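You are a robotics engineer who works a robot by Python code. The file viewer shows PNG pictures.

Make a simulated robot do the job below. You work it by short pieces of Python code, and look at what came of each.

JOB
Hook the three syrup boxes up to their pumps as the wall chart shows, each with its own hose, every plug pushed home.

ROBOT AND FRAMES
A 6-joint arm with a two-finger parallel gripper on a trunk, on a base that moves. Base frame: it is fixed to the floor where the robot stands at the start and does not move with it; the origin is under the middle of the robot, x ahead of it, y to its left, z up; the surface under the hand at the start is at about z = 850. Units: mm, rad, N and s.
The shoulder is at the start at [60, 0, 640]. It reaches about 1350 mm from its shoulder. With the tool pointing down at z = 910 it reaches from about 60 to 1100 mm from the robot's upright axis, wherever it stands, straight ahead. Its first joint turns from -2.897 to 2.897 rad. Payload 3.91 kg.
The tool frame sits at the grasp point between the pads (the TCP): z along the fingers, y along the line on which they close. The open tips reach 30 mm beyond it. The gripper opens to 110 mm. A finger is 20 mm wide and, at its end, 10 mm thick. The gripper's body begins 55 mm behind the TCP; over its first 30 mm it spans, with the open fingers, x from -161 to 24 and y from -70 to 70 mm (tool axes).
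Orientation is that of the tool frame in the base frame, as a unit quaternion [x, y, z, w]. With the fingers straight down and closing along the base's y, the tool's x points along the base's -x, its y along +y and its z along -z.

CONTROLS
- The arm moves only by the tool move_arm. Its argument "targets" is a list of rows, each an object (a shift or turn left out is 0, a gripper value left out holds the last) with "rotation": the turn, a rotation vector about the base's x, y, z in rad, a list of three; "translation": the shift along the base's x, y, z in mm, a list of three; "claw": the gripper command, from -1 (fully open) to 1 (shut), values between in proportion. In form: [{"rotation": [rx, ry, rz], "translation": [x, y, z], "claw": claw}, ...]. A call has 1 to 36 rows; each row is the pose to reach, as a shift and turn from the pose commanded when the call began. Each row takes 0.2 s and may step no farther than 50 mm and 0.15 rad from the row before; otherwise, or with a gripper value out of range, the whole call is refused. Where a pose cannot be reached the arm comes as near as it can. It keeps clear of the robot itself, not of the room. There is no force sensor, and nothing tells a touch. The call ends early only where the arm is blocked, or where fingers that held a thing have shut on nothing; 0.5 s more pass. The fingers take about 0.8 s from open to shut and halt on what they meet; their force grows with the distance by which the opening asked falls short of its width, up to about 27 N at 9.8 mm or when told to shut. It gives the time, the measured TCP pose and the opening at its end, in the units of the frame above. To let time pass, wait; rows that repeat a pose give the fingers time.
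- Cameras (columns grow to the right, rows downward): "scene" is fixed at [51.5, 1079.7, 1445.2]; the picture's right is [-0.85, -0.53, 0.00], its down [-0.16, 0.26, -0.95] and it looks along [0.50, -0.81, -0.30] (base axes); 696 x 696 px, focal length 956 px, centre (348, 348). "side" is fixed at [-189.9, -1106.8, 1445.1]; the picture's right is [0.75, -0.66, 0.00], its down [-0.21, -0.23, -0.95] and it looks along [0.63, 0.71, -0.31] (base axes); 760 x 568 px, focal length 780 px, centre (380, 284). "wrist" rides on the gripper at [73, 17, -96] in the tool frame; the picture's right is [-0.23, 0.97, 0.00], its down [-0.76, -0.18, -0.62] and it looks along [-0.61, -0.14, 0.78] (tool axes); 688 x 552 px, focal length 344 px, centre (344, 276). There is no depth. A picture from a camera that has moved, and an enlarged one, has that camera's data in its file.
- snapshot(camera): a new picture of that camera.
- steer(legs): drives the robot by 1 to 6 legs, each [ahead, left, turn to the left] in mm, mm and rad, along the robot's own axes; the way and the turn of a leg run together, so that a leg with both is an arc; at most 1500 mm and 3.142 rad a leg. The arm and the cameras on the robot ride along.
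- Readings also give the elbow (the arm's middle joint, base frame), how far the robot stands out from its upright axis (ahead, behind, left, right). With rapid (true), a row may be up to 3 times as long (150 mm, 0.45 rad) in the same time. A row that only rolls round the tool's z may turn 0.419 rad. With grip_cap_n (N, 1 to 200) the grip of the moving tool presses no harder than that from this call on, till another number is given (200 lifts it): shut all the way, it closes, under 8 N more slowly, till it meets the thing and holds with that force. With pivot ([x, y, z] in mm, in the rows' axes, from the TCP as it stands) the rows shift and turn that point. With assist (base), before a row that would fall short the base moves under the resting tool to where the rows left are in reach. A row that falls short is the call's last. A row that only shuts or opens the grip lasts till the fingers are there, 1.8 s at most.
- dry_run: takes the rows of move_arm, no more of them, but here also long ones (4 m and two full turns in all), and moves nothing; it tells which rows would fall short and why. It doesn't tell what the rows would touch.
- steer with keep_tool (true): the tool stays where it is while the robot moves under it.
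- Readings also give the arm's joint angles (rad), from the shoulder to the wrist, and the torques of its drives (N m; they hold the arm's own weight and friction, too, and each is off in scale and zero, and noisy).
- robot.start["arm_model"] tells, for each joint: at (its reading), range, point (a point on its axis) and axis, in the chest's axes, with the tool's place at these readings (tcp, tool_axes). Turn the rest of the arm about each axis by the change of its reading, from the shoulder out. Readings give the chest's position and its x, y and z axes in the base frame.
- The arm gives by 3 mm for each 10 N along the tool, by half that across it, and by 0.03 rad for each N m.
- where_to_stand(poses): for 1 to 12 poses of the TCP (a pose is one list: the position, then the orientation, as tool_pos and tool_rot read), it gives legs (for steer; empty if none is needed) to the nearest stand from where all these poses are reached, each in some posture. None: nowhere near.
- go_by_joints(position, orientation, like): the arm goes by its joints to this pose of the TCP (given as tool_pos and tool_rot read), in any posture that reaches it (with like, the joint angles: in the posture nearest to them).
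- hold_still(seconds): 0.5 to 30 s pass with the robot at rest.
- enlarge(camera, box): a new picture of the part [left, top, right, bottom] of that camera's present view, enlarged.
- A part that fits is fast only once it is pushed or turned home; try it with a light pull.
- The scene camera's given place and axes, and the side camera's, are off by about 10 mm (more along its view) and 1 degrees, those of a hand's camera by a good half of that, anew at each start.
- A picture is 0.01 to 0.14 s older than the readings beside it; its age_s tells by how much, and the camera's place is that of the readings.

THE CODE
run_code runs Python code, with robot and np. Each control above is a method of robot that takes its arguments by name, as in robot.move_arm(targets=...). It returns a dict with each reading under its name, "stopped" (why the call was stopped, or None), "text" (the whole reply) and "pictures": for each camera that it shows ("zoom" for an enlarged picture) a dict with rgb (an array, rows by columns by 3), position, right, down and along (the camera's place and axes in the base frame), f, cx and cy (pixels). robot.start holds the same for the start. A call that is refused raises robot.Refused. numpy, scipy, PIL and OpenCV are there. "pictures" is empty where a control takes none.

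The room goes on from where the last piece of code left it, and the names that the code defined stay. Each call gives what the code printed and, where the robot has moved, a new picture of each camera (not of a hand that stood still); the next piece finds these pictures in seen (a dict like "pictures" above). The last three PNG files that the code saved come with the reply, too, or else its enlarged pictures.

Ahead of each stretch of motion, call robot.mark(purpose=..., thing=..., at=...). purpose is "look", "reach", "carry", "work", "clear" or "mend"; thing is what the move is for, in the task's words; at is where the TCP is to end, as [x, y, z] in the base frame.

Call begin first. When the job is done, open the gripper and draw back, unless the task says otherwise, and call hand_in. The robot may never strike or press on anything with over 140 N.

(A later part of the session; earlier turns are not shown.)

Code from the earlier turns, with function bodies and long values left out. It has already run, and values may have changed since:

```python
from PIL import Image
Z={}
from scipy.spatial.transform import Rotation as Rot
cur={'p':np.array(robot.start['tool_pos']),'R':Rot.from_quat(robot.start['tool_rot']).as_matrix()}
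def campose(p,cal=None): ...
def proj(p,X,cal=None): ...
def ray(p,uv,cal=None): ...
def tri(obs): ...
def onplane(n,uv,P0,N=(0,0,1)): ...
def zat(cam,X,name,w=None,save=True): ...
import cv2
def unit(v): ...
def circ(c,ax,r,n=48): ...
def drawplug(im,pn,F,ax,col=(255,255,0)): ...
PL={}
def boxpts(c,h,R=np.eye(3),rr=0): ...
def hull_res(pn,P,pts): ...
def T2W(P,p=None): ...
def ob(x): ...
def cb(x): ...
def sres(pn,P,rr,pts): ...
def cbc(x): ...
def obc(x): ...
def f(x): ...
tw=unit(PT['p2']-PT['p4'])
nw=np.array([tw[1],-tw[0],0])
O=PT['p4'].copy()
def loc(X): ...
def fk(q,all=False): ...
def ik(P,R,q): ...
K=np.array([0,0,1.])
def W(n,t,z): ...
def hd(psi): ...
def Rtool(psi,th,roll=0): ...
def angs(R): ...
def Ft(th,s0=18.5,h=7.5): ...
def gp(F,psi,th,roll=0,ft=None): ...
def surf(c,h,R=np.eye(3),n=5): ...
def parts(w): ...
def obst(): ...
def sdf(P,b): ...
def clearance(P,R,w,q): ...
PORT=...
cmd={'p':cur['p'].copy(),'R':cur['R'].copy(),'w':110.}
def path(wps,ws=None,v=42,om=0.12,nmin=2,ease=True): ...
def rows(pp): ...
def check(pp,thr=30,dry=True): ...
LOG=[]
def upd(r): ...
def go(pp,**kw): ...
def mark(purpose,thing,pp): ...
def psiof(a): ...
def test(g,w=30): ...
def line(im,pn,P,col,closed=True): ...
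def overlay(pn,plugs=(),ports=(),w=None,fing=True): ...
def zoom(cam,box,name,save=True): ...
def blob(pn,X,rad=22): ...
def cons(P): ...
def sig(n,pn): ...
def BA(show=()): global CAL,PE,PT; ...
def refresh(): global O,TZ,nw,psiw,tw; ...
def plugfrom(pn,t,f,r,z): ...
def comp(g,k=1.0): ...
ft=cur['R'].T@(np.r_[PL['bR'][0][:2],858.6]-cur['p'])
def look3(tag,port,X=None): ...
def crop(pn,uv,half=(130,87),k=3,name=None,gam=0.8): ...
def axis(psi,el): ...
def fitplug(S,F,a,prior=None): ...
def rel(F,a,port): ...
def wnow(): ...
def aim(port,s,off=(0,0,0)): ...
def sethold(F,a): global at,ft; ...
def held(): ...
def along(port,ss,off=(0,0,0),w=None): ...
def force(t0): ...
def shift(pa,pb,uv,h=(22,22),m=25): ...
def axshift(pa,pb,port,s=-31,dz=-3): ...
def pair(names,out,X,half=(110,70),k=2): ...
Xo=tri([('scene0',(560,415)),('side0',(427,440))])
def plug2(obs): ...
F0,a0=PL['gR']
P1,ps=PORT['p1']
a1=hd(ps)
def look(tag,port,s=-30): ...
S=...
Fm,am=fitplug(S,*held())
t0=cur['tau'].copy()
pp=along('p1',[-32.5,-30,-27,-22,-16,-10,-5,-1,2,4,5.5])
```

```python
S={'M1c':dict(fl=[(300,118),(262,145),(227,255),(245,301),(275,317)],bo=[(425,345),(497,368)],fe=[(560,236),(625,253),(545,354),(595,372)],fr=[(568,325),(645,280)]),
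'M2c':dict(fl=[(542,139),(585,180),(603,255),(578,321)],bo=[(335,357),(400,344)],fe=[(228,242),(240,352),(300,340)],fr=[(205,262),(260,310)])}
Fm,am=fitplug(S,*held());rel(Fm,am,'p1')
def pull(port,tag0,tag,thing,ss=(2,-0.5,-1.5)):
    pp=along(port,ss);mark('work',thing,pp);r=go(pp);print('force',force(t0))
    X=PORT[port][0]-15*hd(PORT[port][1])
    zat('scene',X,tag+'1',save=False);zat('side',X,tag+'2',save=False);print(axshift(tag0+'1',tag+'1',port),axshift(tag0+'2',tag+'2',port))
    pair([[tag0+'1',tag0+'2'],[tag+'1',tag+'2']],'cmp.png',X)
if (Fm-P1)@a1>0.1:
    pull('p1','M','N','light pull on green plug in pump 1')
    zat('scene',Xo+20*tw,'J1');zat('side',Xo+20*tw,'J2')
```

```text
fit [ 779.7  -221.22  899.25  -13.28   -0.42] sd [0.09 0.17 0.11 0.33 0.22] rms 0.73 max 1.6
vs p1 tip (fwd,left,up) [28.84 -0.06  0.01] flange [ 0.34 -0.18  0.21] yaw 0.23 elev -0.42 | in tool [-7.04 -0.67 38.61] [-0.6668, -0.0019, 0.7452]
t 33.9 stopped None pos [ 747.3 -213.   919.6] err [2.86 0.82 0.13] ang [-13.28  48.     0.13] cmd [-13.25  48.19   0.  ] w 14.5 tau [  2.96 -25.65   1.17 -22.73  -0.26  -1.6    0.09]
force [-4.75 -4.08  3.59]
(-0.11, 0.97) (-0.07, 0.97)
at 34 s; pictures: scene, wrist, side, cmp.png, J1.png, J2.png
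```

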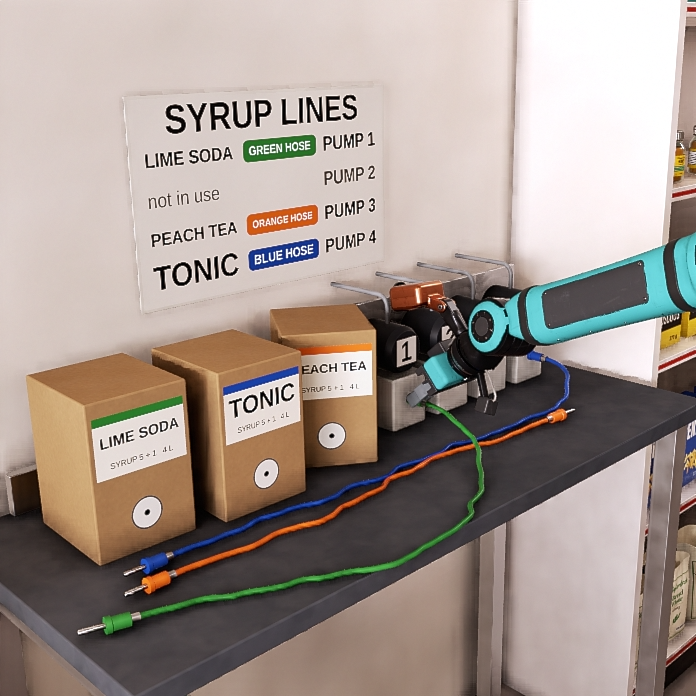

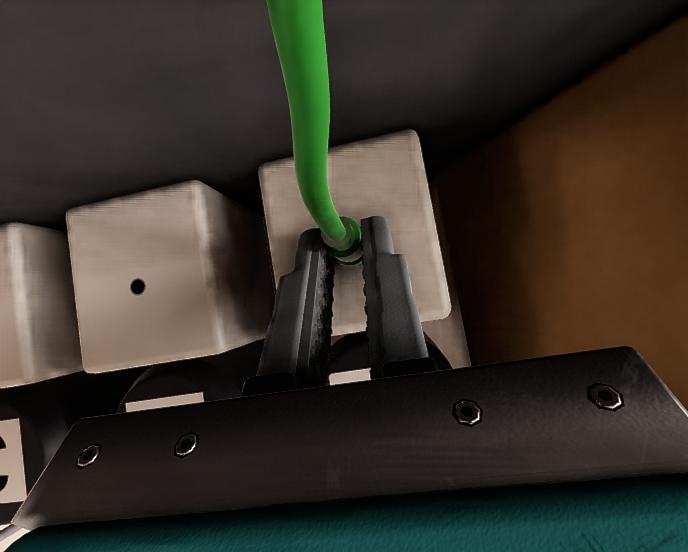

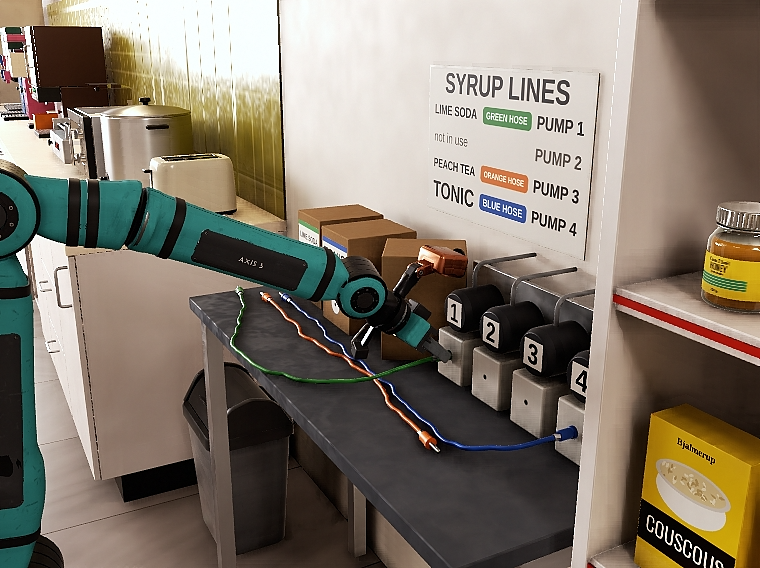

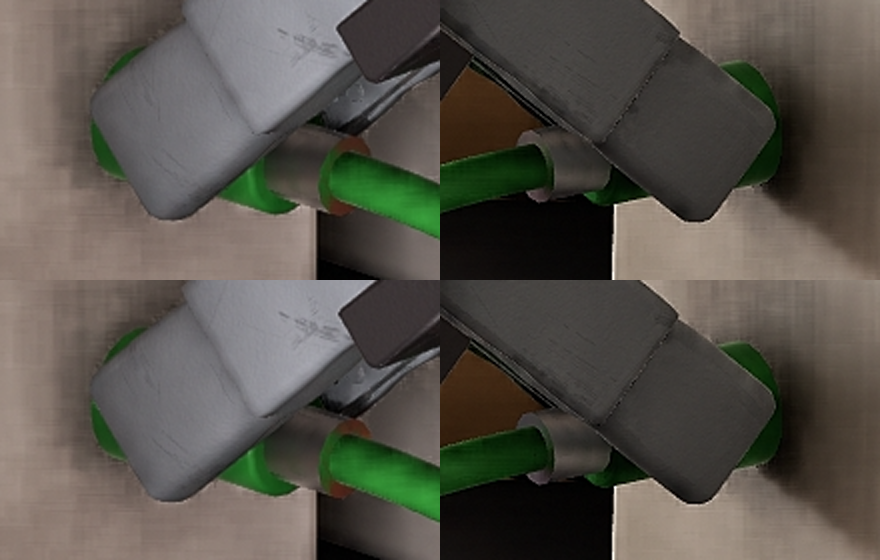

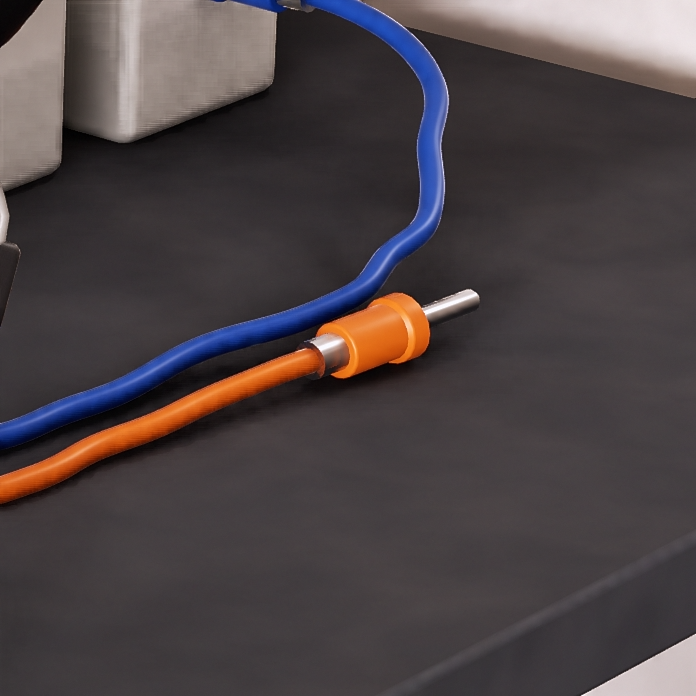

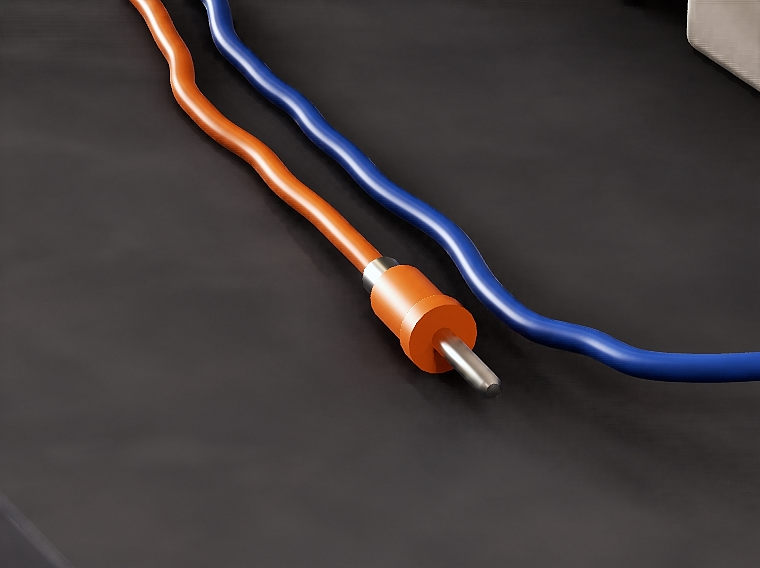

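```python
F,a=plug2({'J1':[(475,297),None,(314,361)],'J2':[(493,389),(445,339),(376,276)]});PL['oR']=(F.copy(),a.copy())
Rp=Rot.from_euler('z',psiof(a),degrees=True).as_matrix()
for uv in [(380,186),(415,208),(450,235),(475,273),(505,305),(540,330),(590,343)]: print('blue',(onplane('J2',uv,853.5)-F)@Rp)
def snap(cam,name):
    p=dict(robot.snapshot(camera=cam)['pictures'][cam]);p.update(cam=cam,tp=cur['p'].copy(),tR=cur['R'].copy(),pose=len(LOG));Z[name]=p
def topview(pn,out,z=854,n=(-340,60),t=(-130,1050),k=1.1):
    tt_,nn=np.meshgrid(np.arange(t[1],t[0],-1/k),np.arange(n[1],n[0],-1/k))
    X=O+nn[...,None]*nw+tt_[...,None]*tw+z*K;uv=(proj(pn,X)-.5).astype(np.float32)
    im=cv2.remap(Z[pn]['rgb'],uv[...,0],uv[...,1],cv2.INTER_LINEAR)
    for v in range(-100,1100,100):
        x=int((t[1]-v)*k);cv2.line(im,(x,0),(x,im.shape[0]),(130,130,130),1);cv2.putText(im,str(v),(x+2,12),0,.4,(255,255,0))
    for v in range(-300,100,100):
        y=int((n[1]-v)*k);cv2.line(im,(0,y),(im.shape[1],y),(130,130,130),1);cv2.putText(im,str(v),(2,y-2),0,.4,(255,255,0))
    if out: Image.fromarray(im).save(out)
    return im
def tops():
    snap('scene','S1');zoom('side',[180,250,600,564],'S2',False);Image.fromarray(np.vstack([topview('S1',None),topview('S2',None)])).save('top.png')
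tops();print(loc(F))
g=gp(F,psiof(a),50);C=g[:3]+parts(30)['cam']@Rtool(*g[3:]).T;print(loc(C).min(0),loc(C).max(0))
```

```text
fit [ 574.14 -378.08  858.97 -109.38    1.73] sd [0.17 0.2  0.16 0.31 0.28] rms 1.17 max 2.3
blue [-91.86  25.89  -5.47]
blue [-76.55  29.14  -5.47]
blue [-58.98  31.07  -5.47]
blue [-37.36  27.81  -5.47]
blue [-18.81  27.29  -5.47]
blue [-3.53 29.64 -5.47]
blue [ 7.39 38.37 -5.47]
[-162.86  129.57  858.97]
[-143.76  282.05  873.37] [-110.33  312.36  903.08]
at 34 s; pictures: top.png
```

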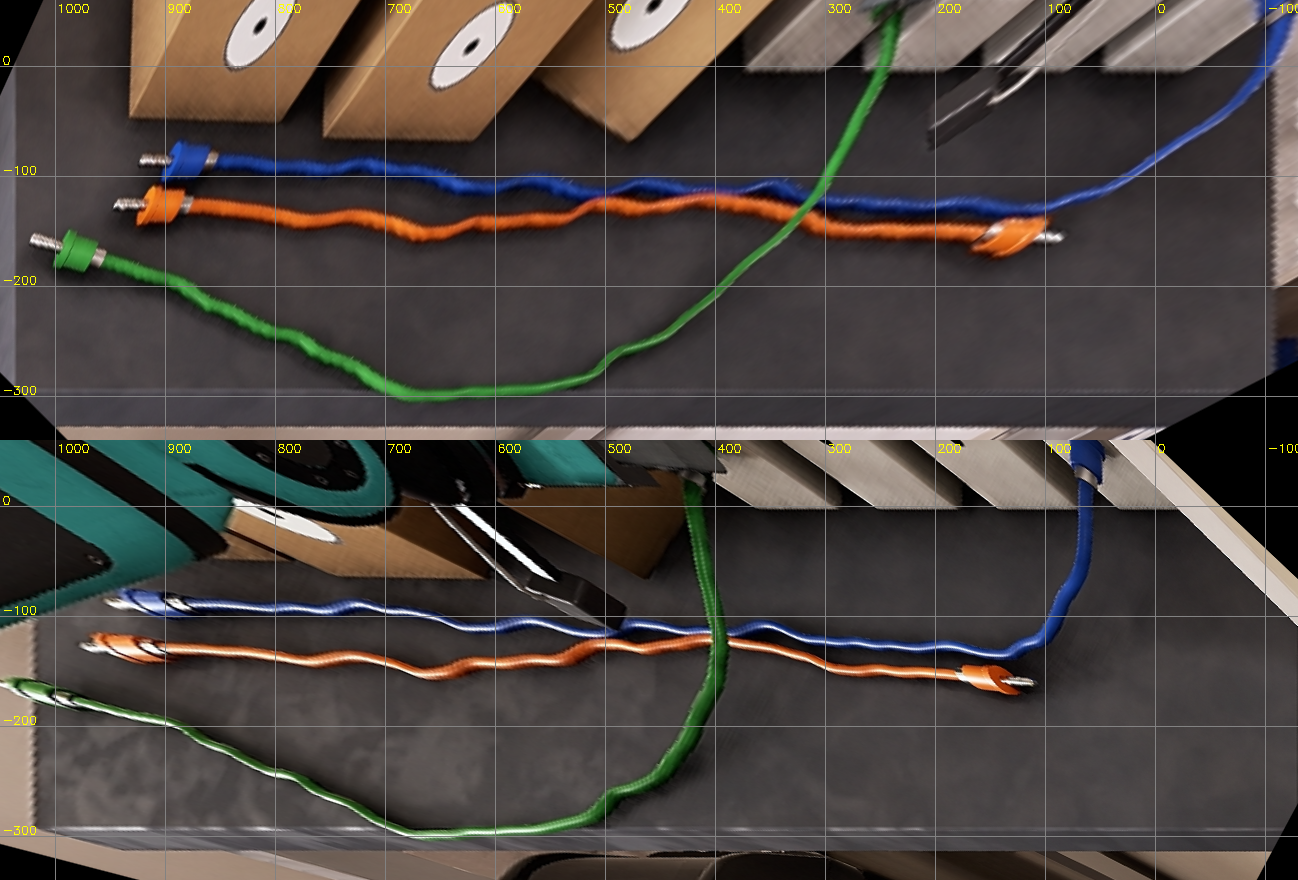

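```python
g0=aim('p1',1.0,0.8*tw);rel_=[(g0[:3],cmd['R'].copy(),36.)]
mark('clear','green hose plug in pump 1',rel_);r=go(rel_)
F,a=PL['oR'];F=F.copy();F[2]=857.8;ps=psiof(a);F-=0.5*Rp[:,1]
g1=g0.copy();g1[:3]+=30*K-18*a1
pp=path([g1,gp(W(-105,215,922),-62,50),gp(F+30*K,ps,50),gp(F,ps,50)],[36,30,26,26]);pp.append((pp[-1][0],pp[-1][1],0.))
check(pp,dry=False)
mark('reach','orange hose plug (pump end)',pp);r=go(pp)
zoom('wrist',[265,175,425,303],'K3');zat('side',F,'K2')
```

```text
t 34.8 stopped None pos [ 746.8 -214.5  920.8] err [-0.25 -0.88  1.33] ang [-13.12  48.1    0.2 ] cmd [-13.25  48.19   0.  ] w 36.5 tau [ -0.21 -24.18   1.21 -21.47  -0.01  -1.03   0.03]
19 rows; q end [ 0.33  0.1   0.    1.96 -0.93  1.27  1.96] max dq [0.02 0.05 0.   0.03 0.26 0.09 0.32]
[(('fing', 'table'), np.float64(0.4), 17), (('fing', 'p1'), np.float64(11.8), 0), (('cam', 'table'), np.float64(22.3), 17)]
t 39.2 stopped None pos [ 586.6 -343.3  880.7] err [1.3  1.55 3.46] ang [-109.24   50.28    0.77] cmd [-109.38   50.      0.  ] w 14.7 tau [  0.87 -20.39   1.15  -9.11   1.98   0.71  -0.28]
at 40 s; pictures: scene, wrist, side, K3.png, K2.png
```

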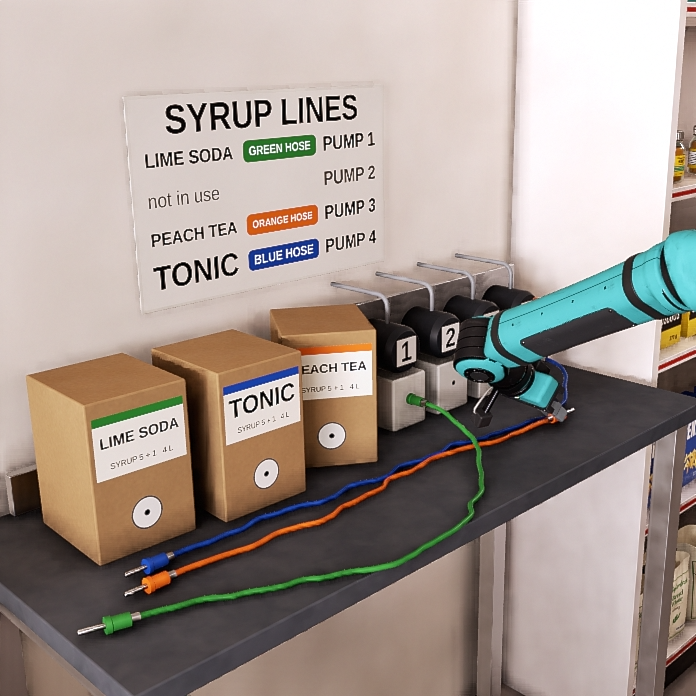

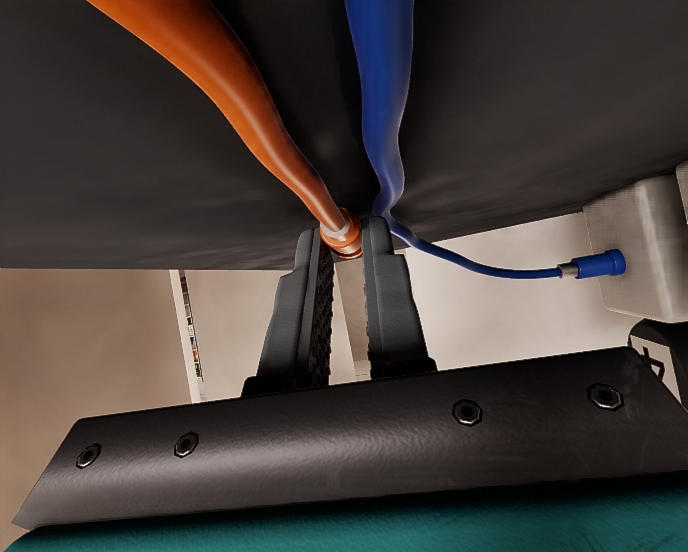

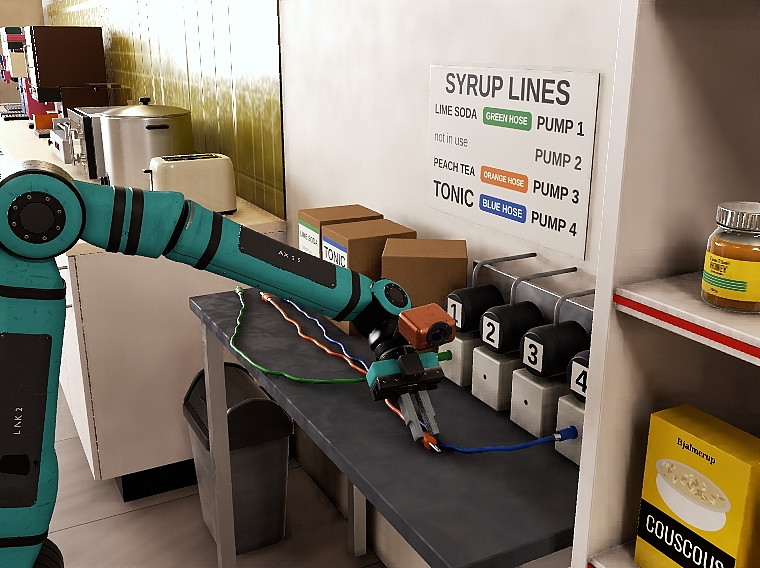

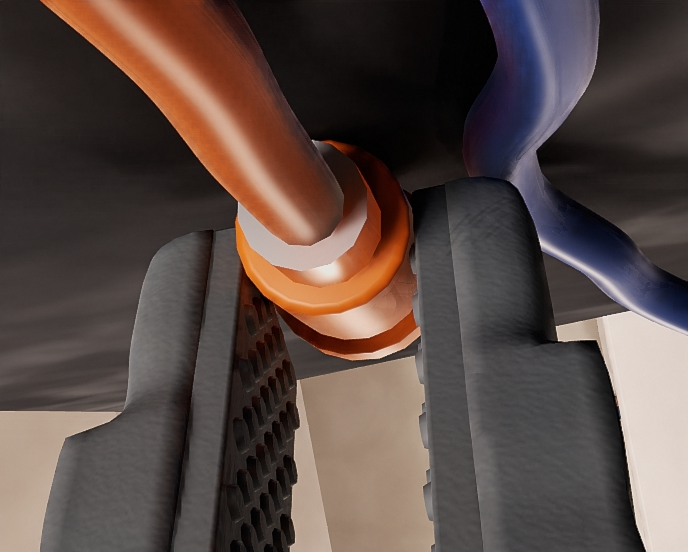

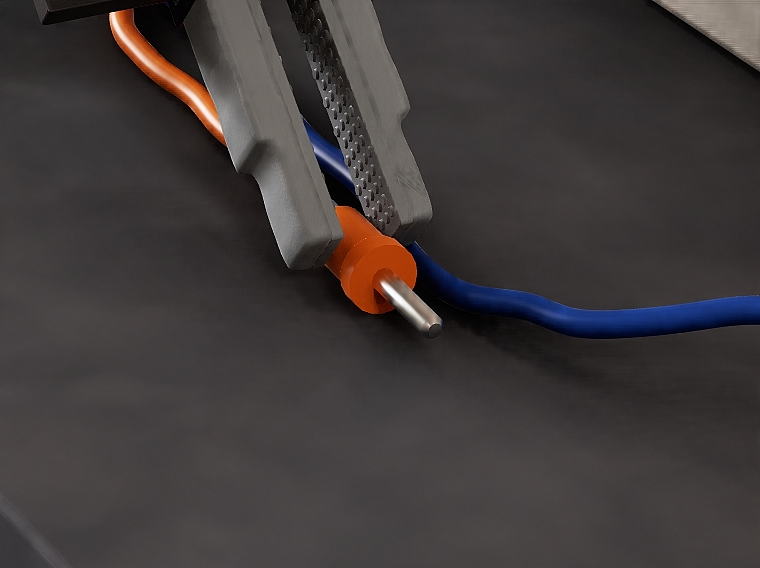

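```python
P0=cmd['p'].copy();R0=cmd['R'].copy();l=Rp[:,1]
pp=[(P0+7*K-1*l,R0,0.),(P0+7*K-9*l,R0,0.),(P0+3.5*K-14*l,R0,0.),(P0+3.5*K-14*l,R0,25.),(P0-13.5*l,R0,25.)]
mark('mend','orange hose plug (pump end)',pp);r=go(pp)
zoom('wrist',[265,175,425,303],'K3');zat('side',F,'K2');zat('scene',F,'K1')
```

```text
t 41.0 stopped None pos [ 571.9 -340.5  882.4] err [-0.67 -0.13  5.16] ang [-109.36   50.1     0.51] cmd [-109.38   50.      0.  ] w 25.2 tau [ -1.24 -18.67   1.35 -12.01   1.67  -0.21  -0.38]
at 44 s; pictures: scene, wrist, side, K3.png, K2.png, K1.png
```

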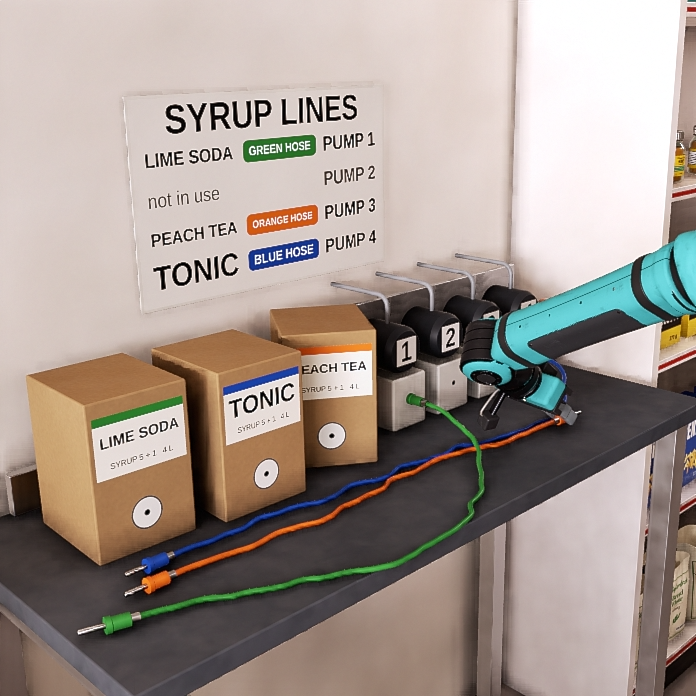

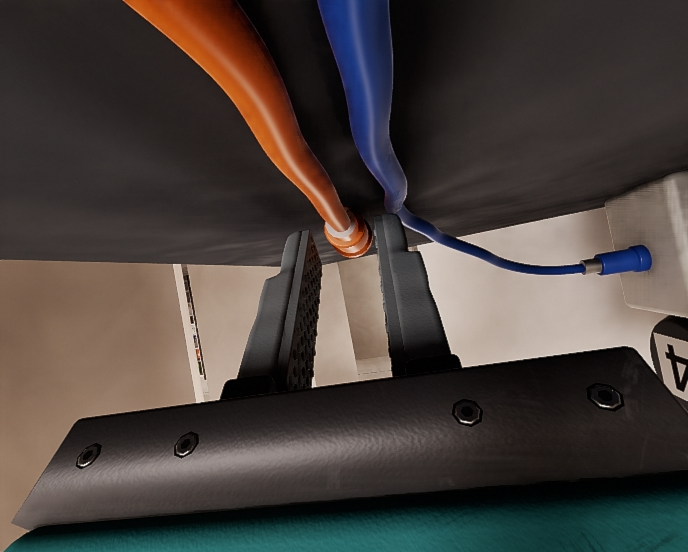

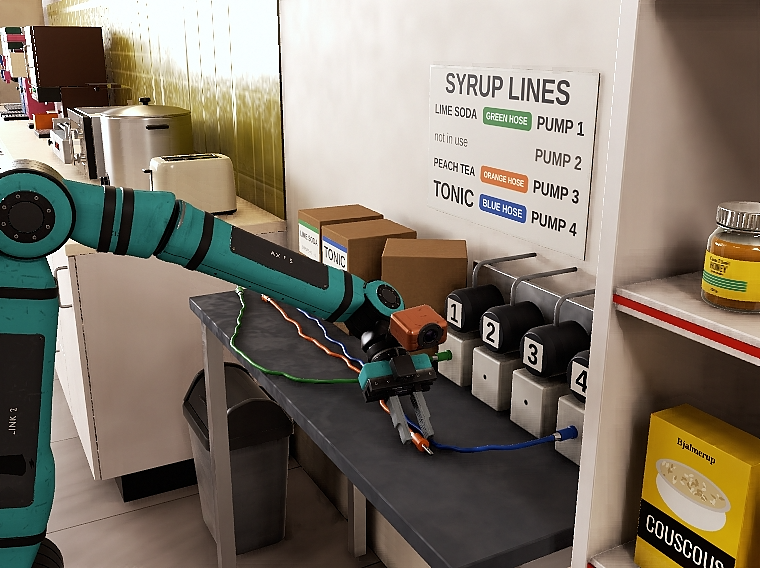

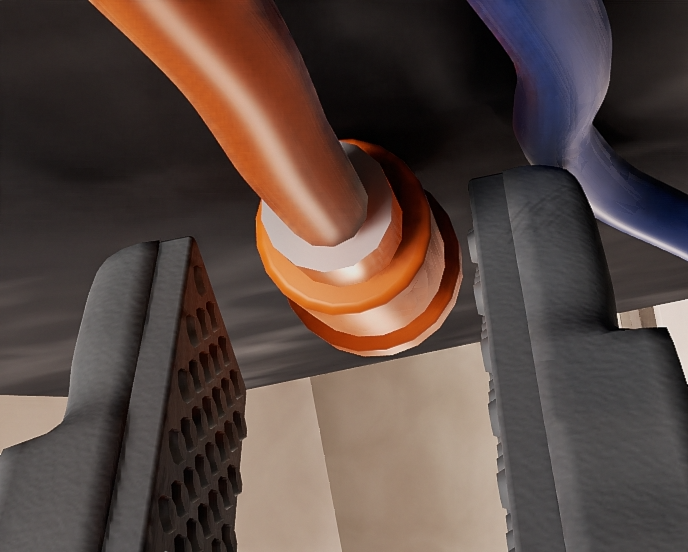

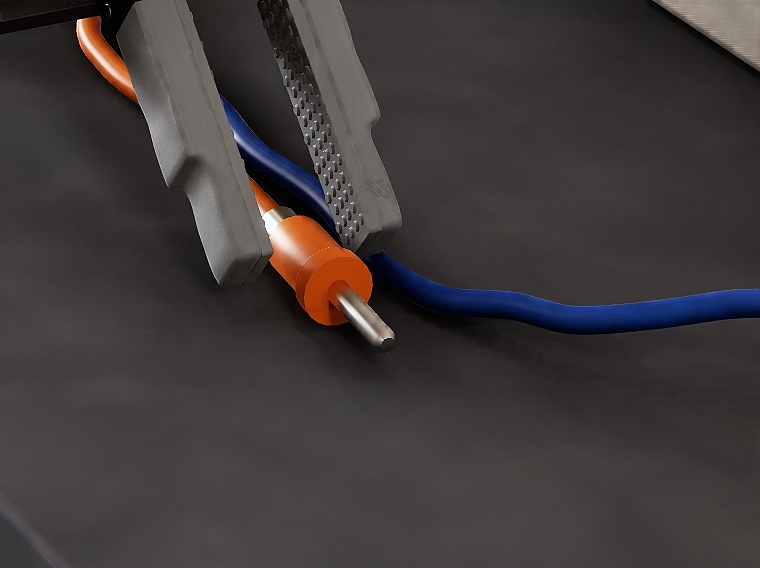

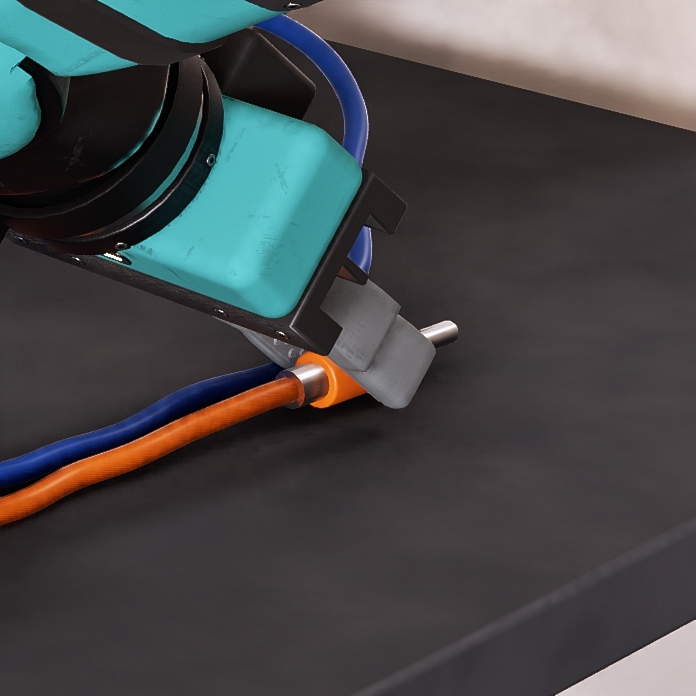

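```python
P0=cmd['p'].copy()+1.2*l
pp=[(P0+3*K,R0,25.),(P0+3*K,R0,0.),(P0+14*K,R0,0.),(P0+23*K-5*l,R0,0.),(P0+22*K-20*l,R0,0.),(P0+12*K-29*l,R0,0.),(P0+4.5*K-30*l,R0,0.),(P0+4.5*K-30*l,R0,26.),(P0-29.5*l,R0,26.)]
mark('mend','orange hose plug (pump end)',pp);r=go(pp)
zoom('wrist',[230,130,460,314],'K3');zat('side',F-30*l,'K2')
```

```text
t 46.4 stopped None pos [ 546.2 -329.4  877.9] err [0.33 1.58 0.66] ang [-109.37   50.1    -0.11] cmd [-109.38   50.      0.  ] w 26.3 tau [ -0.14 -24.65   1.   -19.85  -1.23   0.38   0.02]
at 46 s; pictures: scene, wrist, side, K3.png, K2.png
```

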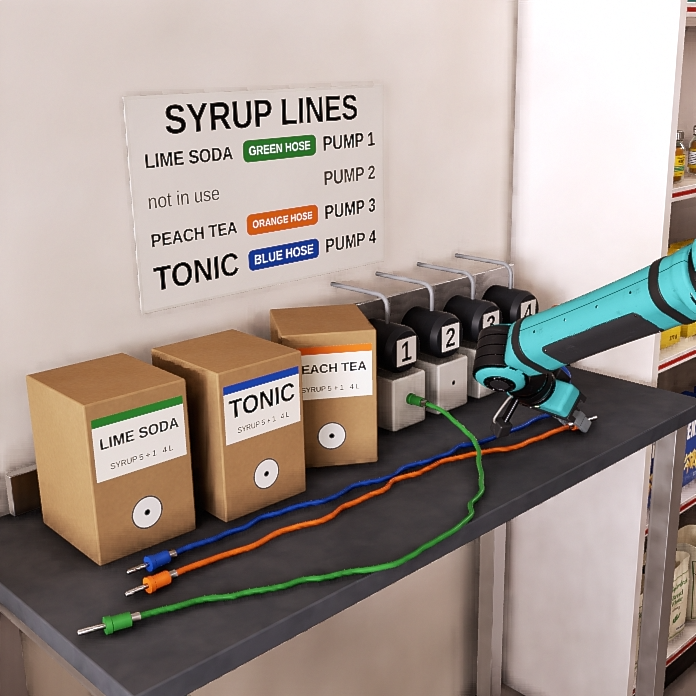

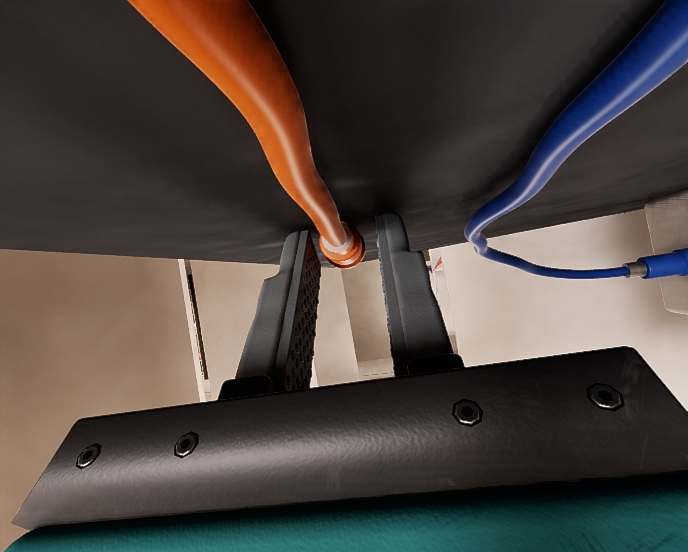

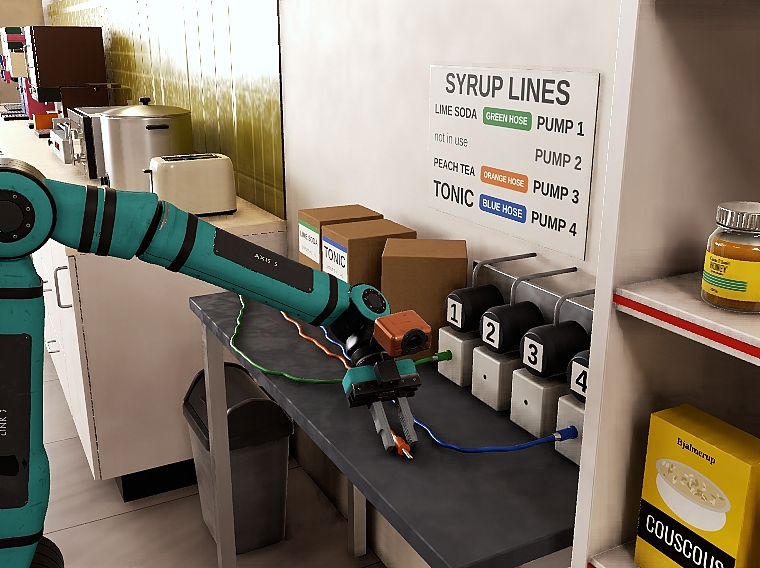

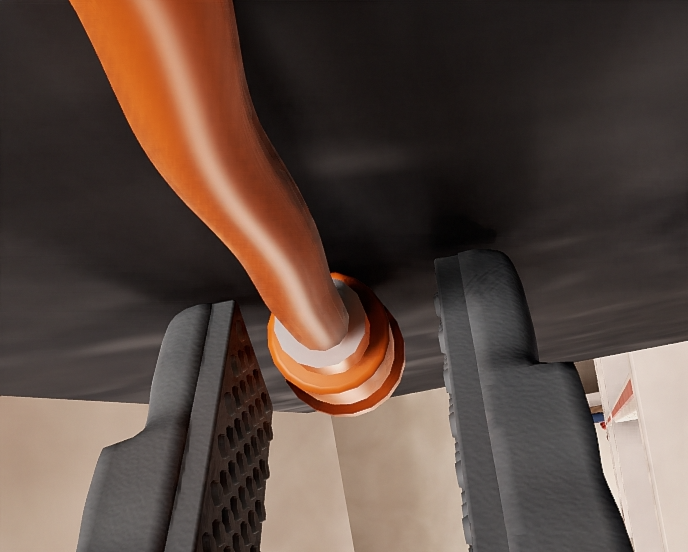

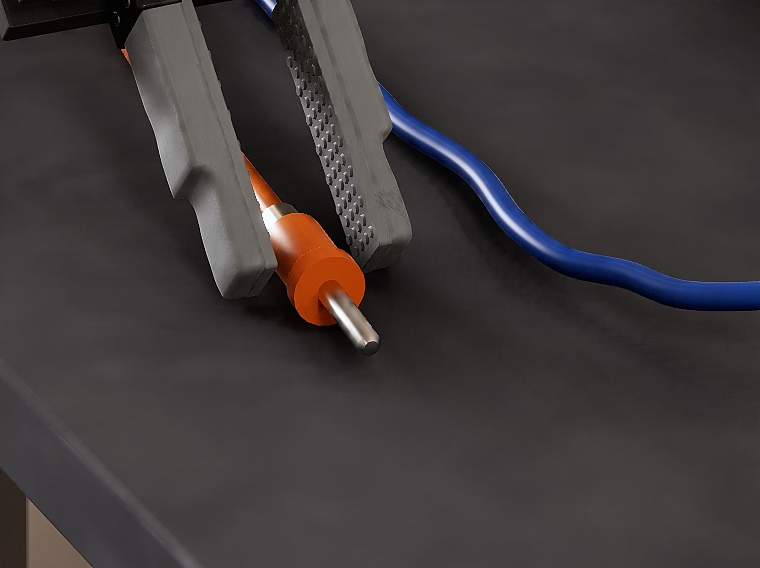

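```python
F0,a0=plugfrom('K2',(371,348),(329,292),(275,220),859);a0=axis(angs(cmd['R'])[0],1.6);F0[2]=857.8
sethold(F0,a0);print(ft,Ft(50));ft[1]=0
pp=[(cmd['p'].copy(),R0,0.)];mark('reach','orange hose plug (pump end)',pp);r=go(pp)
P3,ps=PORT['p3'];a3=hd(ps)
assert 13.5<cur['w']<16
pp=path([gp(F0+32*K+8*nw,-104,50,0,ft),gp(W(-110,112,905),-58,49,0,ft),gp(P3-35*a3-0.3*K,ps,48.4,0,ft)])
check(pp,dry=False)
mark('carry','orange hose plug to pump 3',pp);r=go(pp)
look('O','p3')
```

```text
[-8.45 -3.26 40.31] [-7.64  0.   39.35]
t 47.0 stopped None pos [ 546.5 -329.2  877.7] err [0.63 1.78 0.46] ang [-109.49   50.21   -0.13] cmd [-109.38   50.      0.  ] w 14.3 tau [  0.26 -23.89   1.34 -19.58  -1.16   0.52  -0.03]
16 rows; q end [ 0.71  0.04  0.    1.94  0.78  0.5  -1.04] max dq [0.04 0.03 0.   0.03 0.36 0.11 0.44]
[(('fing', 'table'), np.float64(19.1), 0)]
t 50.7 stopped None pos [ 659.  -417.6  919.9] err [-0.17  0.93  0.81] ang [-13.62  48.39  -0.05] cmd [-13.52  48.4    0.  ] w 14.4 tau [  0.72 -26.49   1.25 -22.18   0.51  -0.53  -0.05]
at 51 s; pictures: scene, wrist, side, O3.png, O1c.png, O2c.png
```

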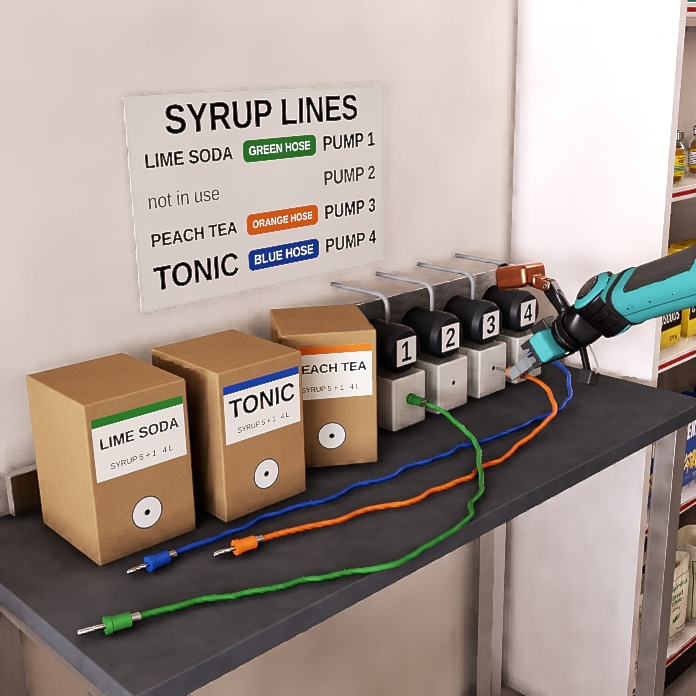

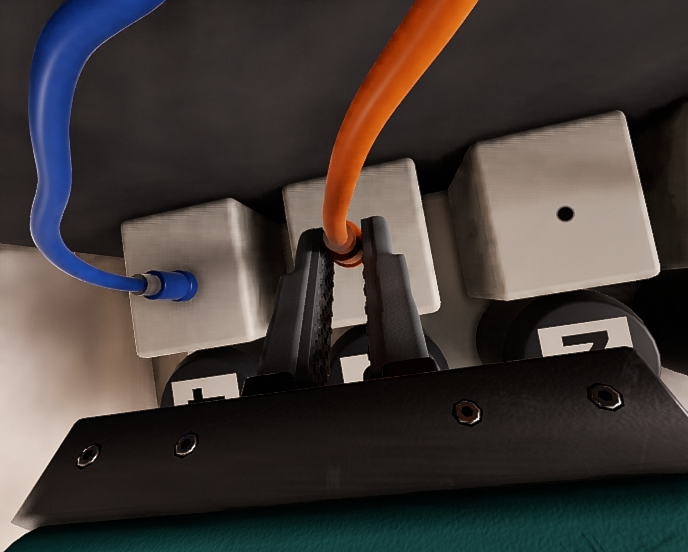

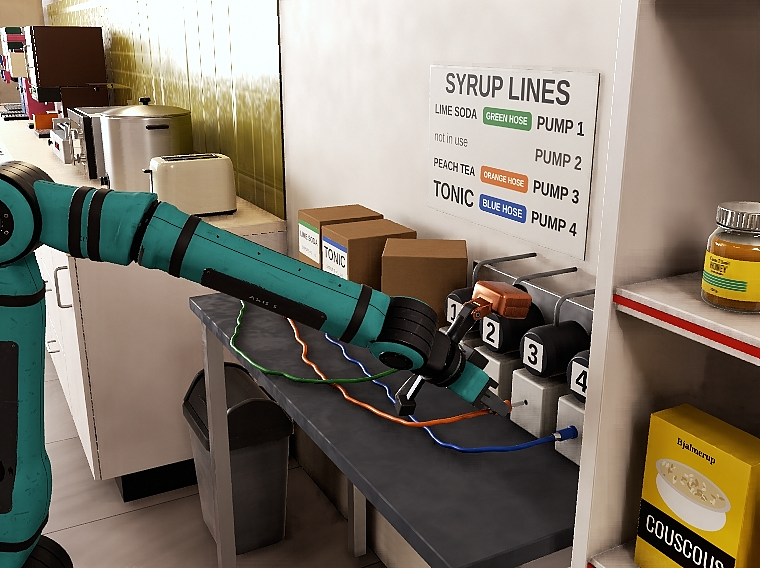

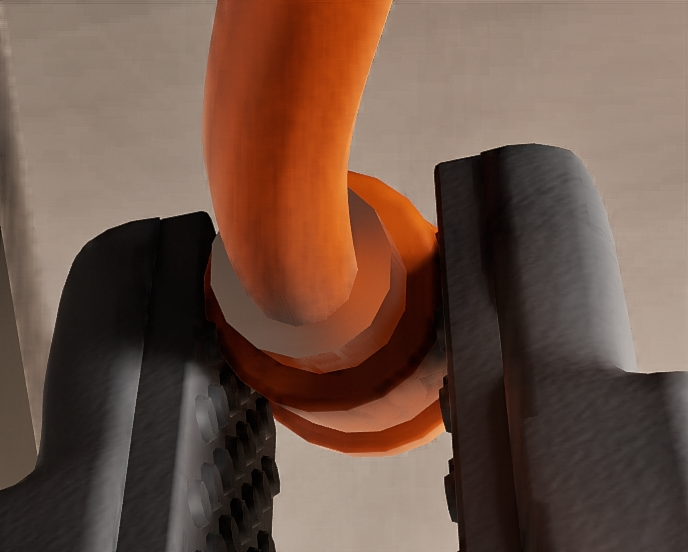

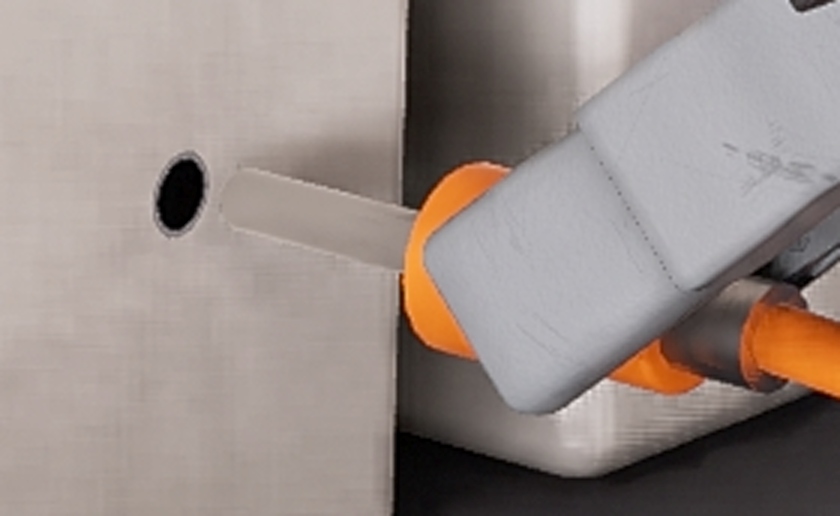

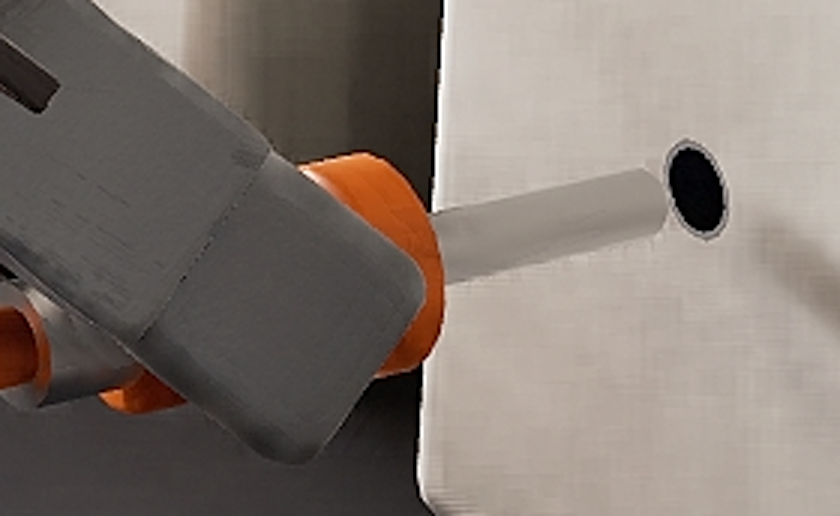

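```python
S={'O1c':dict(pin=[(250,167),(330,188),(412,211),(235,226),(320,250),(400,272),(221,196)],fl=[(475,162),(430,195),(403,280),(428,346)],bo=[(612,378),(670,393)],fe=[(745,276),(785,284),(710,378),(760,391)],fr=[(742,345),(757,303)]),
'O2c':dict(pin=[(435,214),(540,191),(640,167),(450,283),(550,259),(655,232),(669,200)],fl=[(360,152),(415,192),(445,295),(415,369)],bo=[(135,415),(185,405)],fe=[(30,409),(100,393)],fr=[(51,365),(35,310)])}
Fm,am=fitplug(S,*held());rel(Fm,am,'p3');print(proj('O1c',P3),proj('O2c',P3))
assert np.linalg.norm(Fm-held()[0])<3.5
sethold(Fm,am);t0=cur['tau'].copy()
pp=along('p3',[-32.5,-30,-27,-22,-16,-10,-5,-1,2,4,5.5])
mark('work','orange hose plug into pump 3',pp)
r=go(pp);print('force',force(t0))
look('M','p3',-15)
```

```text
fit [ 694.25 -427.53  900.14  -14.96   -0.46] sd [0.07 0.07 0.05 0.17 0.11] rms 1.12 max 2.8
vs p3 tip (fwd,left,up) [-6.04 -1.28  0.96] flange [-34.53  -0.56   1.2 ] yaw -1.45 elev -0.46 | in tool [-9.53 -1.34 40.49] [-0.6578, -0.0235, 0.7528]
[181.03 194.39] [696.67 188.25]
t 53.4 stopped None pos [ 694.2 -426.6  918.7] err [-3.66  1.6   1.1 ] ang [-11.93  48.69   0.1 ] cmd [-12.07  48.86  -0.01] w 14.3 tau [ -1.12 -26.44   0.87 -26.42   1.1   -2.07  -0.03]
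force [ 8.61 -0.95  2.52]
at 54 s; pictures: scene, wrist, side, M3.png, M1c.png, M2c.png
```

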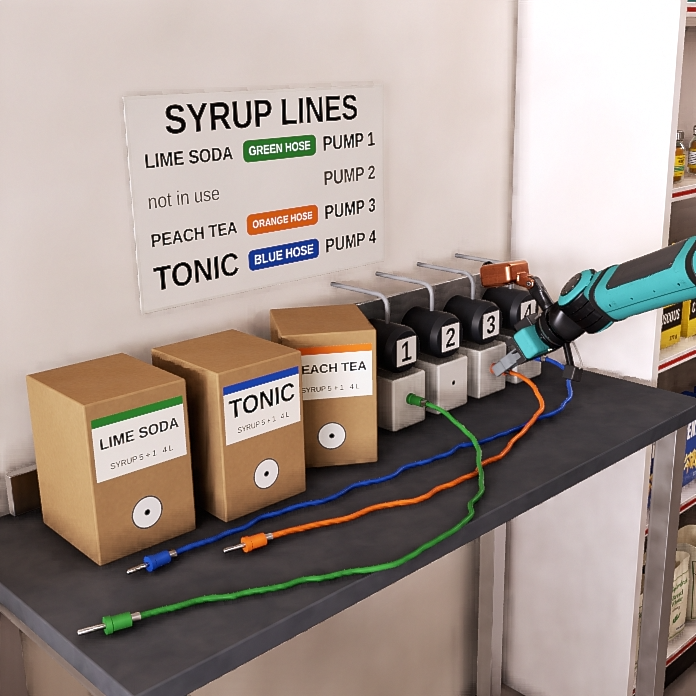

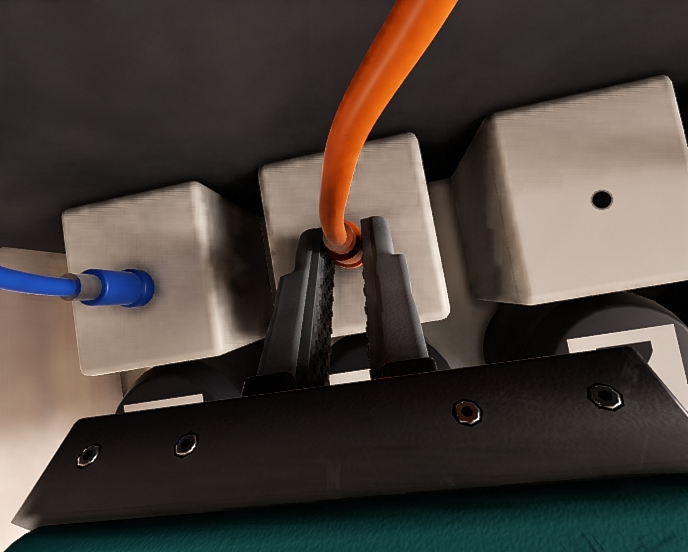

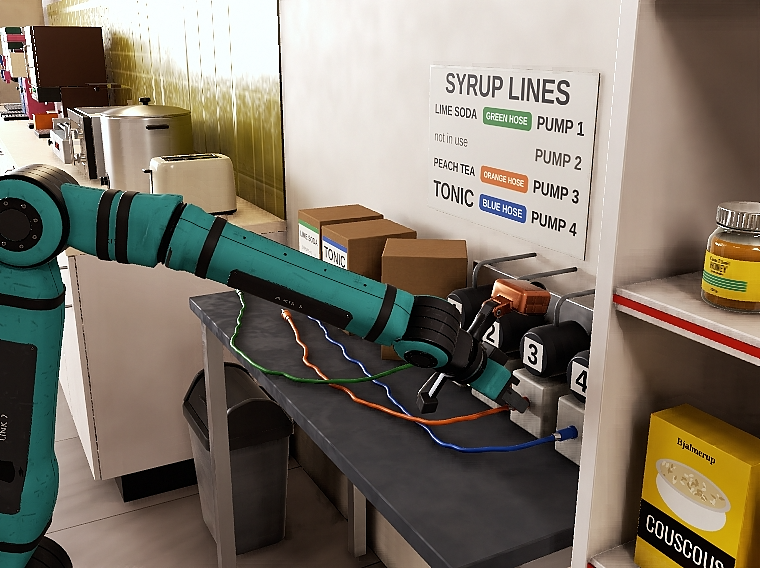

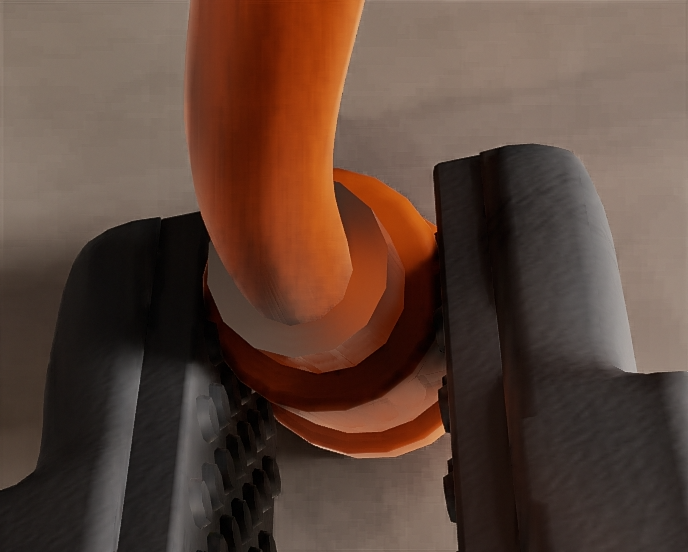

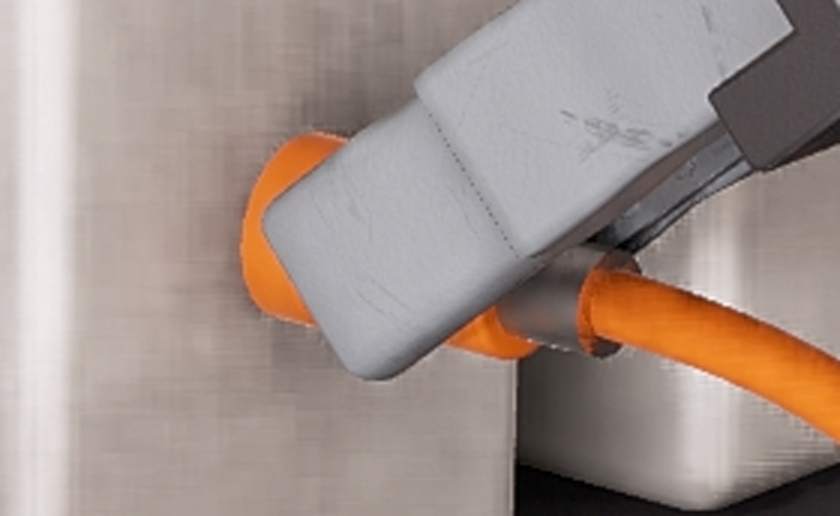

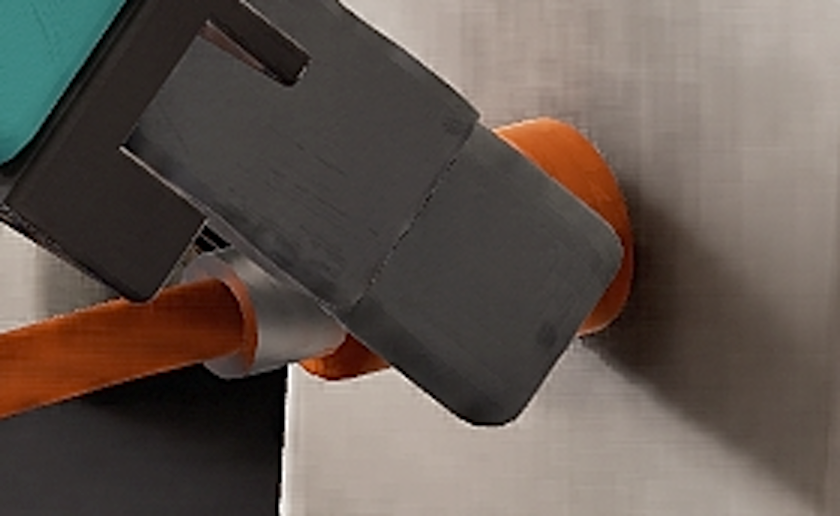

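```python
S={'M1c':dict(fl=[(315,130),(268,162),(240,250),(265,313)],bo=[(450,345),(508,359)],fe=[(585,243),(622,251),(548,345),(598,357)],fr=[(578,315),(595,270)]),
'M2c':dict(fl=[(548,117),(603,157),(634,260),(604,330)],bo=[(335,381),(385,369)],fe=[(235,379),(295,363)],fr=[(258,335),(240,280)])}
Fm,am=fitplug(S,*held());rel(Fm,am,'p3')
if (Fm-P3)@a3>0.1:
    pull('p3','M','N','light pull on orange plug in pump 3')
    zoom('scene',[195,485,311,601],'J1');tops()
```

```text
fit [ 728.32 -435.51  899.    -12.54   -0.01] sd [0.09 0.16 0.1  0.32 0.22] rms 0.76 max 1.7
vs p3 tip (fwd,left,up) [28.95  0.14  0.06] flange [ 0.45 -0.35  0.06] yaw 0.97 elev -0.01 | in tool [-8.46 -1.7  39.46] [-0.66, -0.0108, 0.7512]
t 54.4 stopped None pos [ 694.1 -426.6  918.4] err [ 3.05 -0.04  0.8 ] ang [-12.02  49.04   0.19] cmd [-12.07  48.86  -0.01] w 14.3 tau [  2.83 -30.28   1.01 -21.73  -0.11  -0.81   0.16]
force [-7.35 -0.21  2.54]
(-0.12, 0.97) (-0.1, 0.95)
at 55 s; pictures: scene, wrist, side, cmp.png, J1.png, top.png
```

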